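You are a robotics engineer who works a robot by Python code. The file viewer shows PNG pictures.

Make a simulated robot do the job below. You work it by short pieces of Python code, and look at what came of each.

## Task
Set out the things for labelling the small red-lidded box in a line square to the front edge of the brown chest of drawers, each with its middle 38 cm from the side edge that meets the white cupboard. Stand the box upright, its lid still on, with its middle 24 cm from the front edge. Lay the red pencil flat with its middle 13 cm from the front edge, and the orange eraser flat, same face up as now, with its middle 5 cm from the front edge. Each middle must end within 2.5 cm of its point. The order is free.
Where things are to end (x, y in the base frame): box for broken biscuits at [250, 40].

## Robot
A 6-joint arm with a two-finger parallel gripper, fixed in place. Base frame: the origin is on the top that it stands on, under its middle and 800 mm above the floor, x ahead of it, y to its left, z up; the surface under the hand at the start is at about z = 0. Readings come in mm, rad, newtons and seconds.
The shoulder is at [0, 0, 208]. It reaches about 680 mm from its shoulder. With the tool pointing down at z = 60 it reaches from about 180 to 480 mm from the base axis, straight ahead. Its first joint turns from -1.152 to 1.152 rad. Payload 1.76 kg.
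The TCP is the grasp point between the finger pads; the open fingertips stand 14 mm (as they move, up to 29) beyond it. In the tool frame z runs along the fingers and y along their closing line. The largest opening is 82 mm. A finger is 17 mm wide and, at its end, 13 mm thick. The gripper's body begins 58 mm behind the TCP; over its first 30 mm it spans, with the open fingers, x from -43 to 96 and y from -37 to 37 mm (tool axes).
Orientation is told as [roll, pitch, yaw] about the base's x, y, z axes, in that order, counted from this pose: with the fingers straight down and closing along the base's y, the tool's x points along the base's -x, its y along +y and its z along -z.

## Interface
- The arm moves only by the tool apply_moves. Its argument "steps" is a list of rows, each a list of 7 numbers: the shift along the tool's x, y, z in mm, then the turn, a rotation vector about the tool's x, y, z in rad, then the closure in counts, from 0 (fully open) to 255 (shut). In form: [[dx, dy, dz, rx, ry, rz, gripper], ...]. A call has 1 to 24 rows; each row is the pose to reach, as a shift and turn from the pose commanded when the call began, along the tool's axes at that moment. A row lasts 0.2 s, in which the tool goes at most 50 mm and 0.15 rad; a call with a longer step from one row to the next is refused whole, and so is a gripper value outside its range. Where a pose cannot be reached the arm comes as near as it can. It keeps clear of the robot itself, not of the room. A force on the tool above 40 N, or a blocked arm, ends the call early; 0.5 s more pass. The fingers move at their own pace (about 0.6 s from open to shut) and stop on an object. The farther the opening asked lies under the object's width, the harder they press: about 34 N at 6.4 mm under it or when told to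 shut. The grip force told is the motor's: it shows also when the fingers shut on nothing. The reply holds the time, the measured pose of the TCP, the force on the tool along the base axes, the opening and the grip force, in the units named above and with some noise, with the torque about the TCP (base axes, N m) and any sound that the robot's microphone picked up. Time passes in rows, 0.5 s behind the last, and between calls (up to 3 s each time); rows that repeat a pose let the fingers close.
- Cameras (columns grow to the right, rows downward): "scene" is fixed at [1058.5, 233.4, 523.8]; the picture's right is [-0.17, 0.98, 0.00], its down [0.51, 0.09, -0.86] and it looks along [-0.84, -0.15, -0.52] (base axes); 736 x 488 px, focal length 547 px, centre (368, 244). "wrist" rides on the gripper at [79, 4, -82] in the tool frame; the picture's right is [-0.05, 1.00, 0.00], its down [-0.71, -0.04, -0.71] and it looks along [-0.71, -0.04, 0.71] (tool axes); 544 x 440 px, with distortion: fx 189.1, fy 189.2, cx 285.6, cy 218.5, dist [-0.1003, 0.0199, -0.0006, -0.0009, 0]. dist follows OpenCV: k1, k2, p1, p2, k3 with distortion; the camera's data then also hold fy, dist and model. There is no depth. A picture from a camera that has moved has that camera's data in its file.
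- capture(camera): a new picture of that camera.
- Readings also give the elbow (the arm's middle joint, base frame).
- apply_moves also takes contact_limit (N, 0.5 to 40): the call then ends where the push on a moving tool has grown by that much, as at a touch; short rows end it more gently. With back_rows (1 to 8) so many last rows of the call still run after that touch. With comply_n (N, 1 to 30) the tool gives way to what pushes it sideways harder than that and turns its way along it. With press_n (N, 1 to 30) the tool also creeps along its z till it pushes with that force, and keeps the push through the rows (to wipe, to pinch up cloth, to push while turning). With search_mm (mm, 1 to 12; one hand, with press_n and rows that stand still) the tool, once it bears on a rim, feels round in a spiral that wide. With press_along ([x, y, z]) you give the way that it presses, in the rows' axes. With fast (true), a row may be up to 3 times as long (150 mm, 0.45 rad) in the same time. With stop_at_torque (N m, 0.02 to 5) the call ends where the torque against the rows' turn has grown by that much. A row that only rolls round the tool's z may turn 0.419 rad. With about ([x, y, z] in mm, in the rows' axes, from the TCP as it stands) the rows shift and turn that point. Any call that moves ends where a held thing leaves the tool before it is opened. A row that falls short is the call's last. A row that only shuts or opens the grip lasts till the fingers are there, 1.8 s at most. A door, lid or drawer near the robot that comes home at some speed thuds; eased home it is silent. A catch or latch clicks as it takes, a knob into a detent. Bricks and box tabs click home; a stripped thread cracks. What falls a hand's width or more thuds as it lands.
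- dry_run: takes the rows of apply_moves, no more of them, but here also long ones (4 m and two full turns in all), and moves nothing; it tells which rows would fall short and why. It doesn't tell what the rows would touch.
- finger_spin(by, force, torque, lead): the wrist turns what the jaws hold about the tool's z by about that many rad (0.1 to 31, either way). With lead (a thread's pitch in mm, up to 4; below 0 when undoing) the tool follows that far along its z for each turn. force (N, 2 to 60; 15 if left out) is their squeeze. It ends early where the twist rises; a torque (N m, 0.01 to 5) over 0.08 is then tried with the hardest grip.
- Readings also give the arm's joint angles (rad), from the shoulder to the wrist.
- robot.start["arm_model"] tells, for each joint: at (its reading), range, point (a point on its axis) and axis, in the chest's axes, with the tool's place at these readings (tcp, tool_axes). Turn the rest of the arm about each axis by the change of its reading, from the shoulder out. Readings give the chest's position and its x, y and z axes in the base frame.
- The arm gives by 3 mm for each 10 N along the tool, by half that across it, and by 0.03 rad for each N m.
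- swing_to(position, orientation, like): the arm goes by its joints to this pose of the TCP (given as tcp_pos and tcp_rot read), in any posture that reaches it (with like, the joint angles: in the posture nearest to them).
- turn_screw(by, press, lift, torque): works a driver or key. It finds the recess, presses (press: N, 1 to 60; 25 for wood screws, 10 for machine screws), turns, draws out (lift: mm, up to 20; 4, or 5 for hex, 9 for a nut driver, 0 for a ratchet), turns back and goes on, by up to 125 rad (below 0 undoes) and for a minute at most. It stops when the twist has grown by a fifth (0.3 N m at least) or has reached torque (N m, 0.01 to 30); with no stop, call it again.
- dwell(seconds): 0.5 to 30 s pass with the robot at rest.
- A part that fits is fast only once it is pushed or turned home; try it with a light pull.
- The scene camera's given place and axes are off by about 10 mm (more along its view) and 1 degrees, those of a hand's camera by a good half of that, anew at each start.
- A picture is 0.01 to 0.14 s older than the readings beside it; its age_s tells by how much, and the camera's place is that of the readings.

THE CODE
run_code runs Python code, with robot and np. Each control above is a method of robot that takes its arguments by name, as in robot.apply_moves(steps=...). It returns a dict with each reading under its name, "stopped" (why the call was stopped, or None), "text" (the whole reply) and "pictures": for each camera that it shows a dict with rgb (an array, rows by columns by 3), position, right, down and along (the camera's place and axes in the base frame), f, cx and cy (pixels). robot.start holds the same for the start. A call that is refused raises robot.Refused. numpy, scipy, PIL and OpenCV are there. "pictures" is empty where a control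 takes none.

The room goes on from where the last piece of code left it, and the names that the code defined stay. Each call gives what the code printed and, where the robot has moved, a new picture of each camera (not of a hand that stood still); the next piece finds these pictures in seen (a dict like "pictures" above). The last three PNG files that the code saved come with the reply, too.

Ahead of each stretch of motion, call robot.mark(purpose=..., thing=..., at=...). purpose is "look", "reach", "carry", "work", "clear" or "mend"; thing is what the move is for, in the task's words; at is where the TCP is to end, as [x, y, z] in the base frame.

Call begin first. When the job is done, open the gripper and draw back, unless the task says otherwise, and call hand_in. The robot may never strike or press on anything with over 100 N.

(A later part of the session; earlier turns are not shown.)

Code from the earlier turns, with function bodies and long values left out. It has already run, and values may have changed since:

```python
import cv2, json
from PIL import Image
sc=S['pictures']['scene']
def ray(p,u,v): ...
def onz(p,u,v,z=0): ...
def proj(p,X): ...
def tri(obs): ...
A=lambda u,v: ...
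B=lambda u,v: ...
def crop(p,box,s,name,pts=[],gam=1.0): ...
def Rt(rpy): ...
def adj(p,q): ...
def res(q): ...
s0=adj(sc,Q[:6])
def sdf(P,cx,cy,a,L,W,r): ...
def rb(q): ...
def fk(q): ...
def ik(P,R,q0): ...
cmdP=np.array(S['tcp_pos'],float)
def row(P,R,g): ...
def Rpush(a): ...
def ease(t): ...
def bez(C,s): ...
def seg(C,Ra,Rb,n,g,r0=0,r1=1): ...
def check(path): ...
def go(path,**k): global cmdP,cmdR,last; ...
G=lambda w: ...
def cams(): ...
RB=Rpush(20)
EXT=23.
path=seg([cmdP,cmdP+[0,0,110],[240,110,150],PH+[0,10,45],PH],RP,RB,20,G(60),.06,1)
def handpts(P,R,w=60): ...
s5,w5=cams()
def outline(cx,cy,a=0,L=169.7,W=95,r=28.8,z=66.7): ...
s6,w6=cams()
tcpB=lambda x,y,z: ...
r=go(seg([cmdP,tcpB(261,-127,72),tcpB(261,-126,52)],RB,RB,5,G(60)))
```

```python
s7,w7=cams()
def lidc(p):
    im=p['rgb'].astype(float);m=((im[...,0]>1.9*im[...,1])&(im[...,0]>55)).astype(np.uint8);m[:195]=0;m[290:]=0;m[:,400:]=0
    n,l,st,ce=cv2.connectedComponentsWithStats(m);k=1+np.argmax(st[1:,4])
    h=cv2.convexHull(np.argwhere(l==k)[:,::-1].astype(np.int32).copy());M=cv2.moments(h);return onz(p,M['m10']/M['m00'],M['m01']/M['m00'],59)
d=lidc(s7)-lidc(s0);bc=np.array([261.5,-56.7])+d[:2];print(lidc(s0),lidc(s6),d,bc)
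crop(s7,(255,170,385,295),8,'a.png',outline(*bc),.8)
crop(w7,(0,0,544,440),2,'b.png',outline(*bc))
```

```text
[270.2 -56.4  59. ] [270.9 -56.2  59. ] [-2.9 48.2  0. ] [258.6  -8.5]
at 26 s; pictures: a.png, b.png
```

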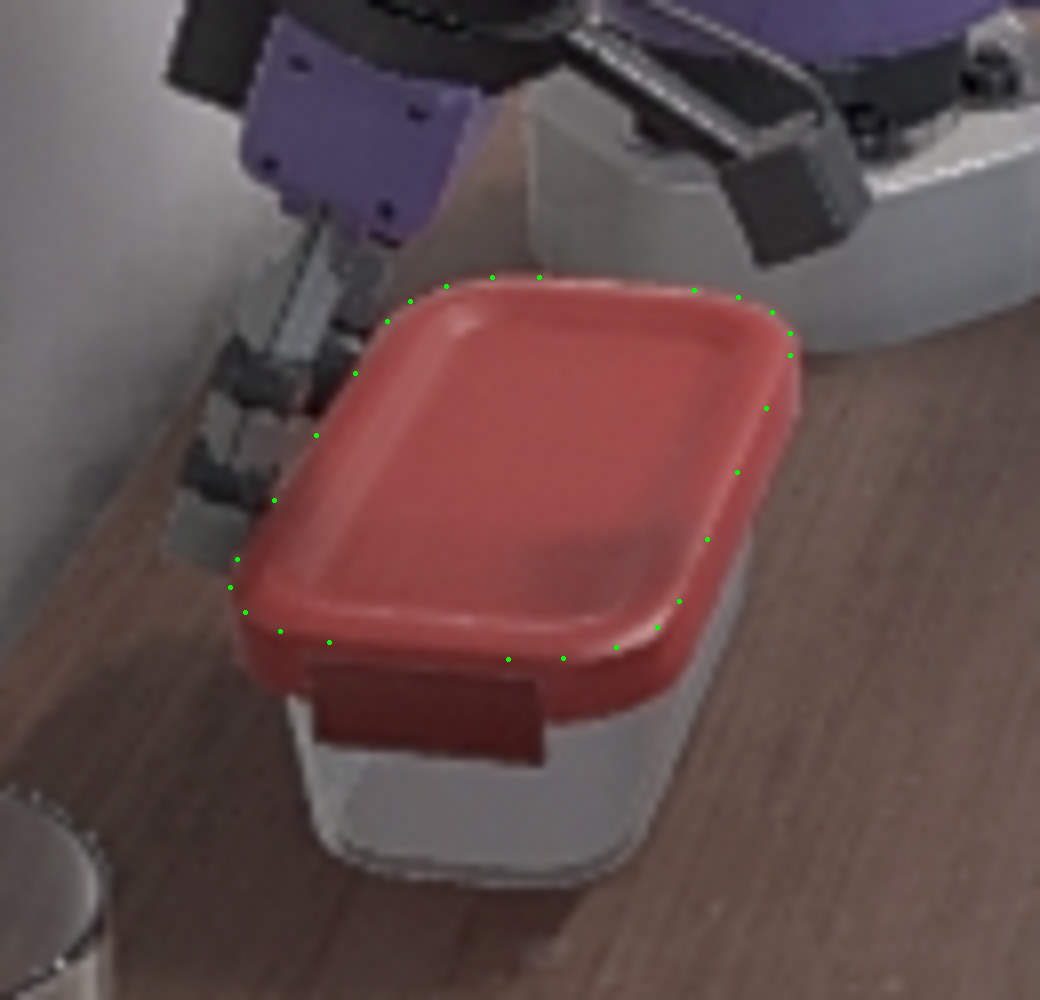

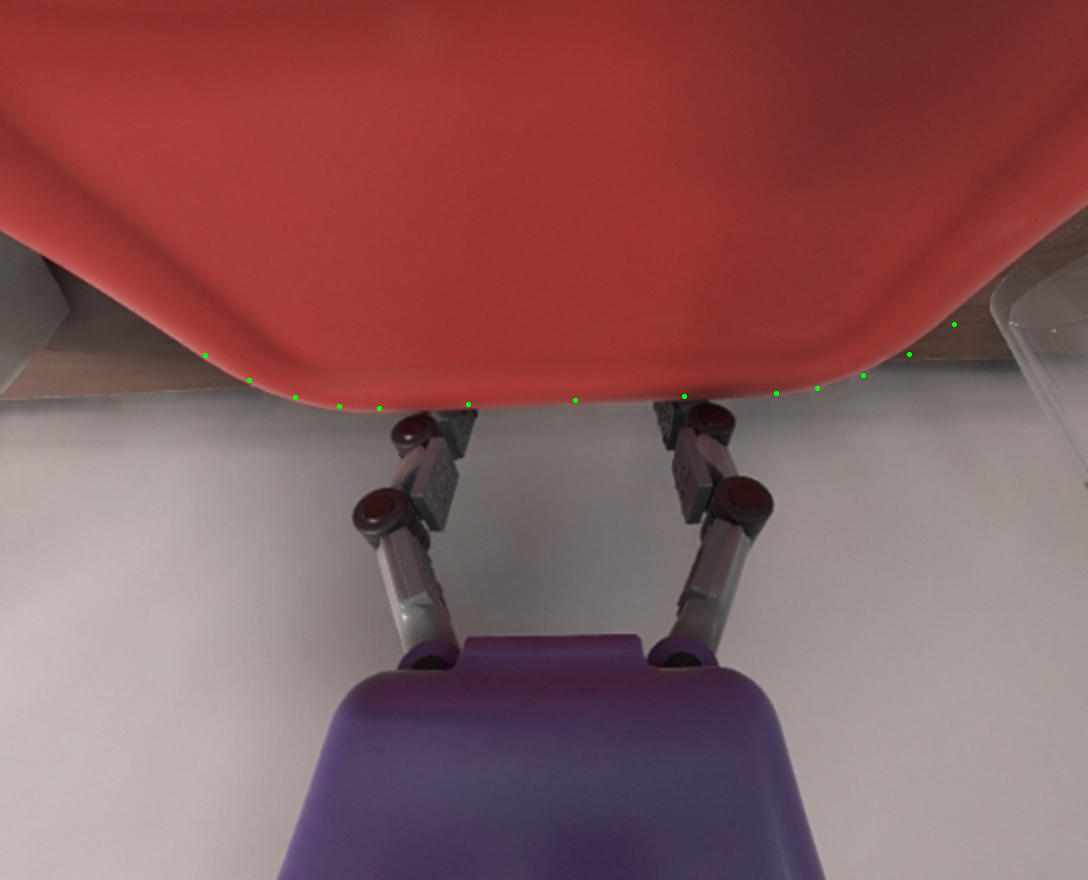

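```python
a=cmdP.copy();b=a+[-7.5,48,0]
robot.mark(purpose='work',thing='small red-lidded box',at=[float(x) for x in b])
go([(a+(b-a)*i/10,RB,G(60)) for i in range(1,11)],contact_limit=10)
```

```text
clock: 28.7
tcp_pos: [248.1, -15.2, 75.4]
tcp_rot: [0.0, -0.347, -1.569]
wrist_force: [1.0, -1.4, -0.1]
moment: [-0.02, 0.0, 0.0]
width: 60.3
grasp_force: 0.1
joint angles: [-0.293, 0.222, 0.0, 2.218, 0.464, 0.75, 1.548]
elbow: [71.9, 22.9, 428.2]
joints allow a turn about the tool's z of: [1.396, -4.538]
chest position: [-0.3, 0.7, 207.3]
chest axes: [[1.0, 0.0, 0.0], [0.0, 1.0, 0.0], [0.0, 0.0, 1.0]]
at 29 s; pictures: scene, wrist
```

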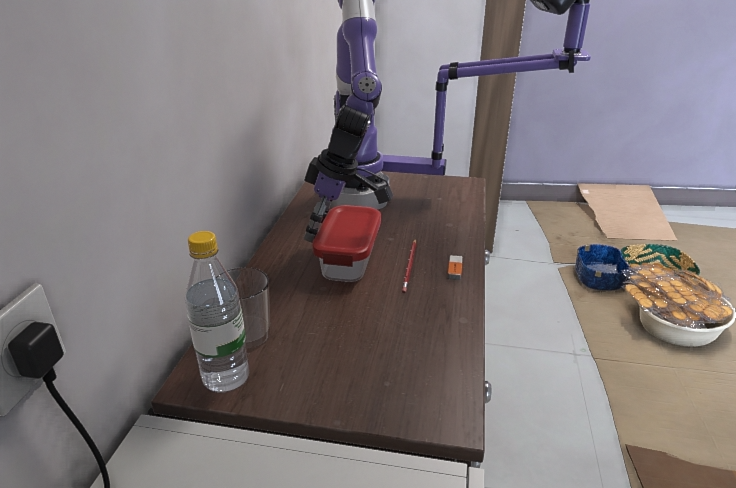

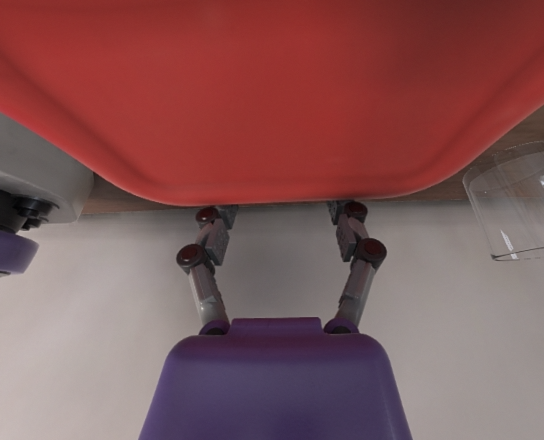

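```python
s8,w8=cams();bc=np.array([261.5,-56.7])+(lidc(s8)-lidc(s0))[:2];print(bc)
assert np.linalg.norm(bc-[250,40])<10
E=cmdP+[0,-5,105]
path=seg([cmdP,cmdP+[0,-16,6],cmdP+[0,-12,60],E],RB,RB,8,0)
path=[(p,r,G(60) if i<2 else 0) for i,(p,r,_) in enumerate(path)]
t=check(path);print(t)
if 'every row' in t:
    robot.mark(purpose='clear',thing='small red-lidded box',at=[float(x) for x in E])
    go(path)
```

```text
[252.6  39.6]
8 rows; max step 23.5 0.0
every row is in reach
clock: 30.7
tcp_pos: [247.6, -19.8, 178.0]
tcp_rot: [0.0, -0.346, -1.567]
wrist_force: [0.1, -0.2, 0.6]
moment: [0.02, -0.04, -0.01]
width: 81.5
grasp_force: 0.1
joint angles: [-0.332, 0.012, 0.0, 1.997, 0.819, 1.115, 1.152]
elbow: [27.9, 9.5, 437.6]
joints allow a turn about the tool's z of: [1.745, -4.014]
chest position: [-0.3, 0.7, 207.3]
chest axes: [[1.0, 0.0, 0.0], [0.0, 1.0, 0.0], [0.0, 0.0, 1.0]]
at 31 s; pictures: scene, wrist
```

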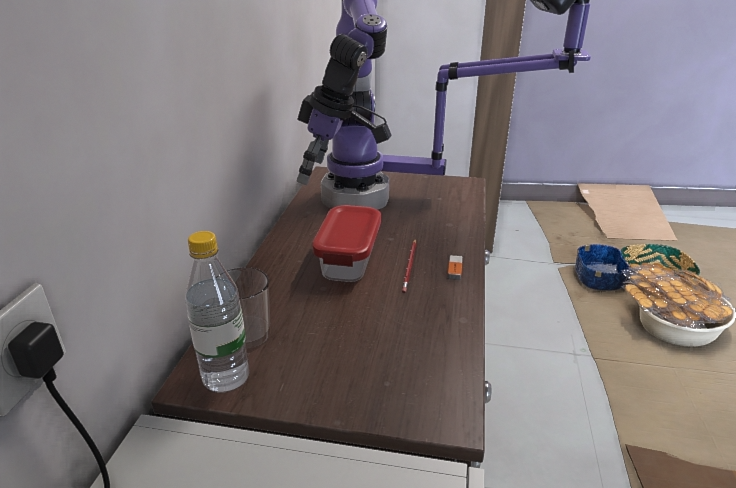

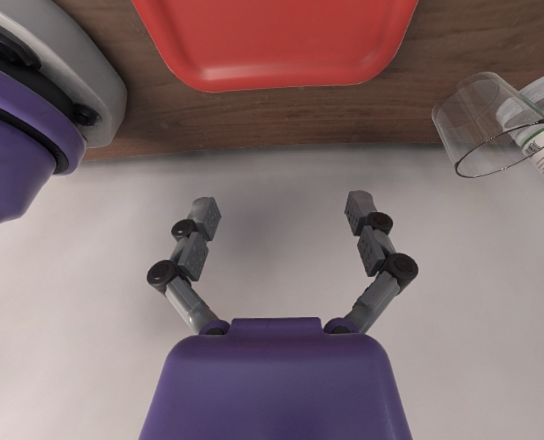

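```python
s9,w9=cams()
bc=np.array([261.5,-56.7])+(lidc(s9)-lidc(s0))[:2]
pc=(onz(s9,415,239,3.5)+onz(s9,404,291.5,3.5))/2;ec=onz(s9,455.3,264.5,10)
for n,c in [('box',bc),('pencil',pc),('eraser',ec)]: print(n,c[:2],'from side',round(630-c[0]),'from front',round(280-c[1]))
crop(s9,(295,190,500,305),7,'a.png',outline(250,40)+[[250+d,150,3.5] for d in(-88,0,88)]+[[250+a,230+b,10] for a,b in[(0,0),(31,11),(31,-11),(-31,11),(-31,-11)]],.8)
Image.fromarray(np.hstack([sc['rgb'][220:400,170:290],s9['rgb'][220:400,170:290]])).resize((960,720),Image.BICUBIC).save('b.png')
```

```text
box [251.5  40.1] from side 379 from front 240
pencil [251.  150.6] from side 379 from front 129
eraser [251.1 229.9] from side 379 from front 50
at 31 s; pictures: a.png, b.png
```

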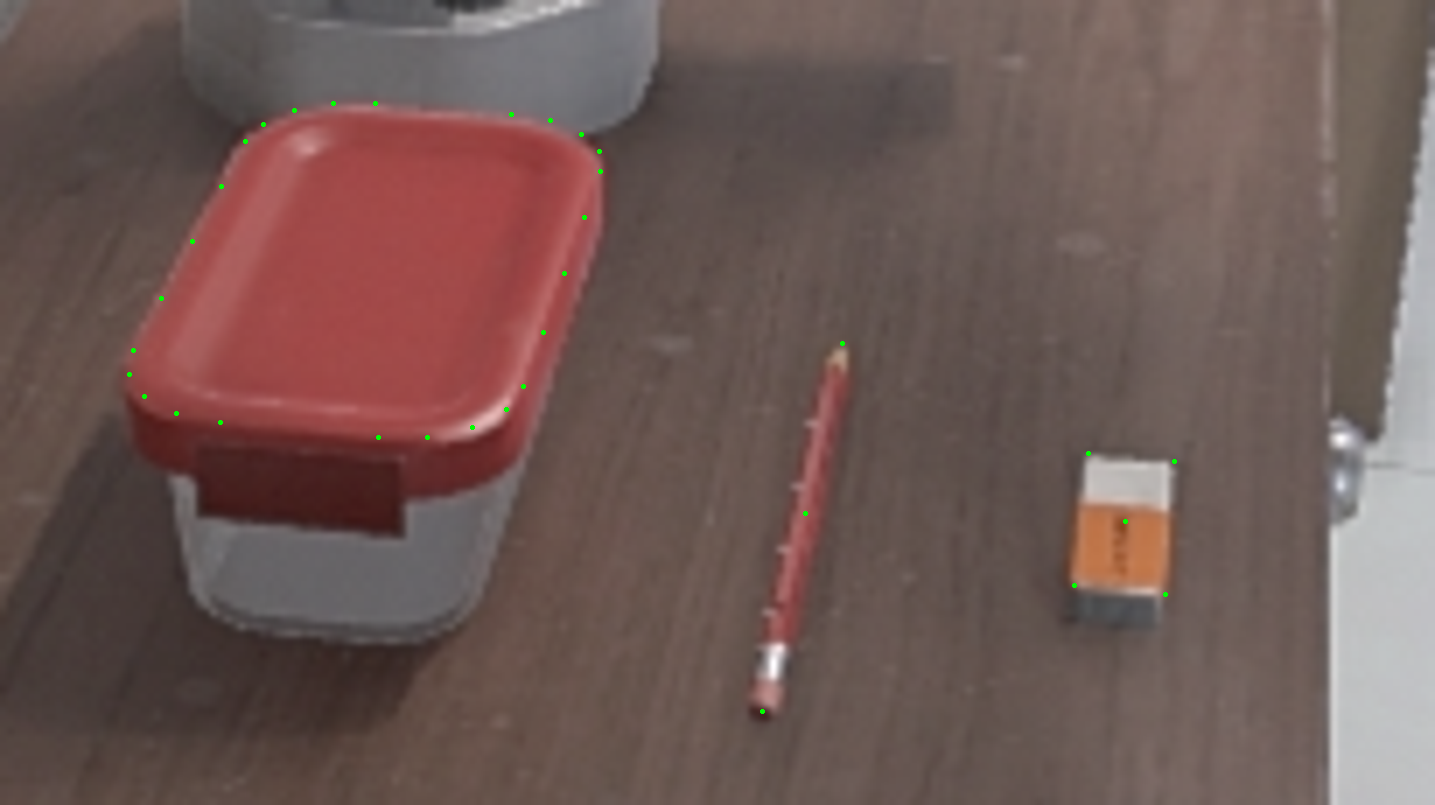

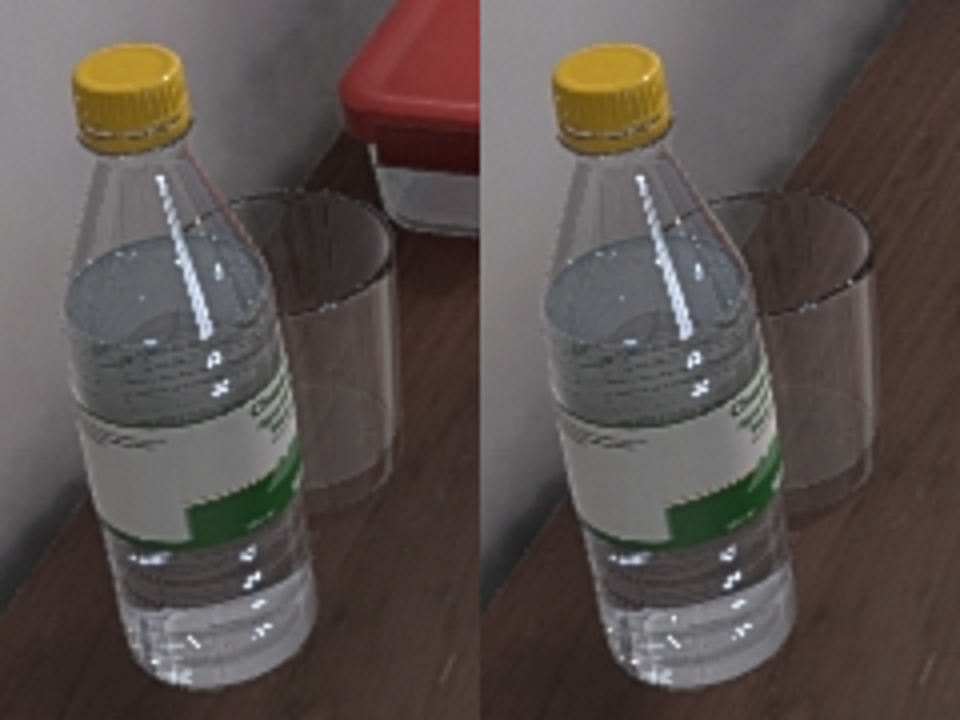

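Request:
hand_in()

```text
Handed in.
```

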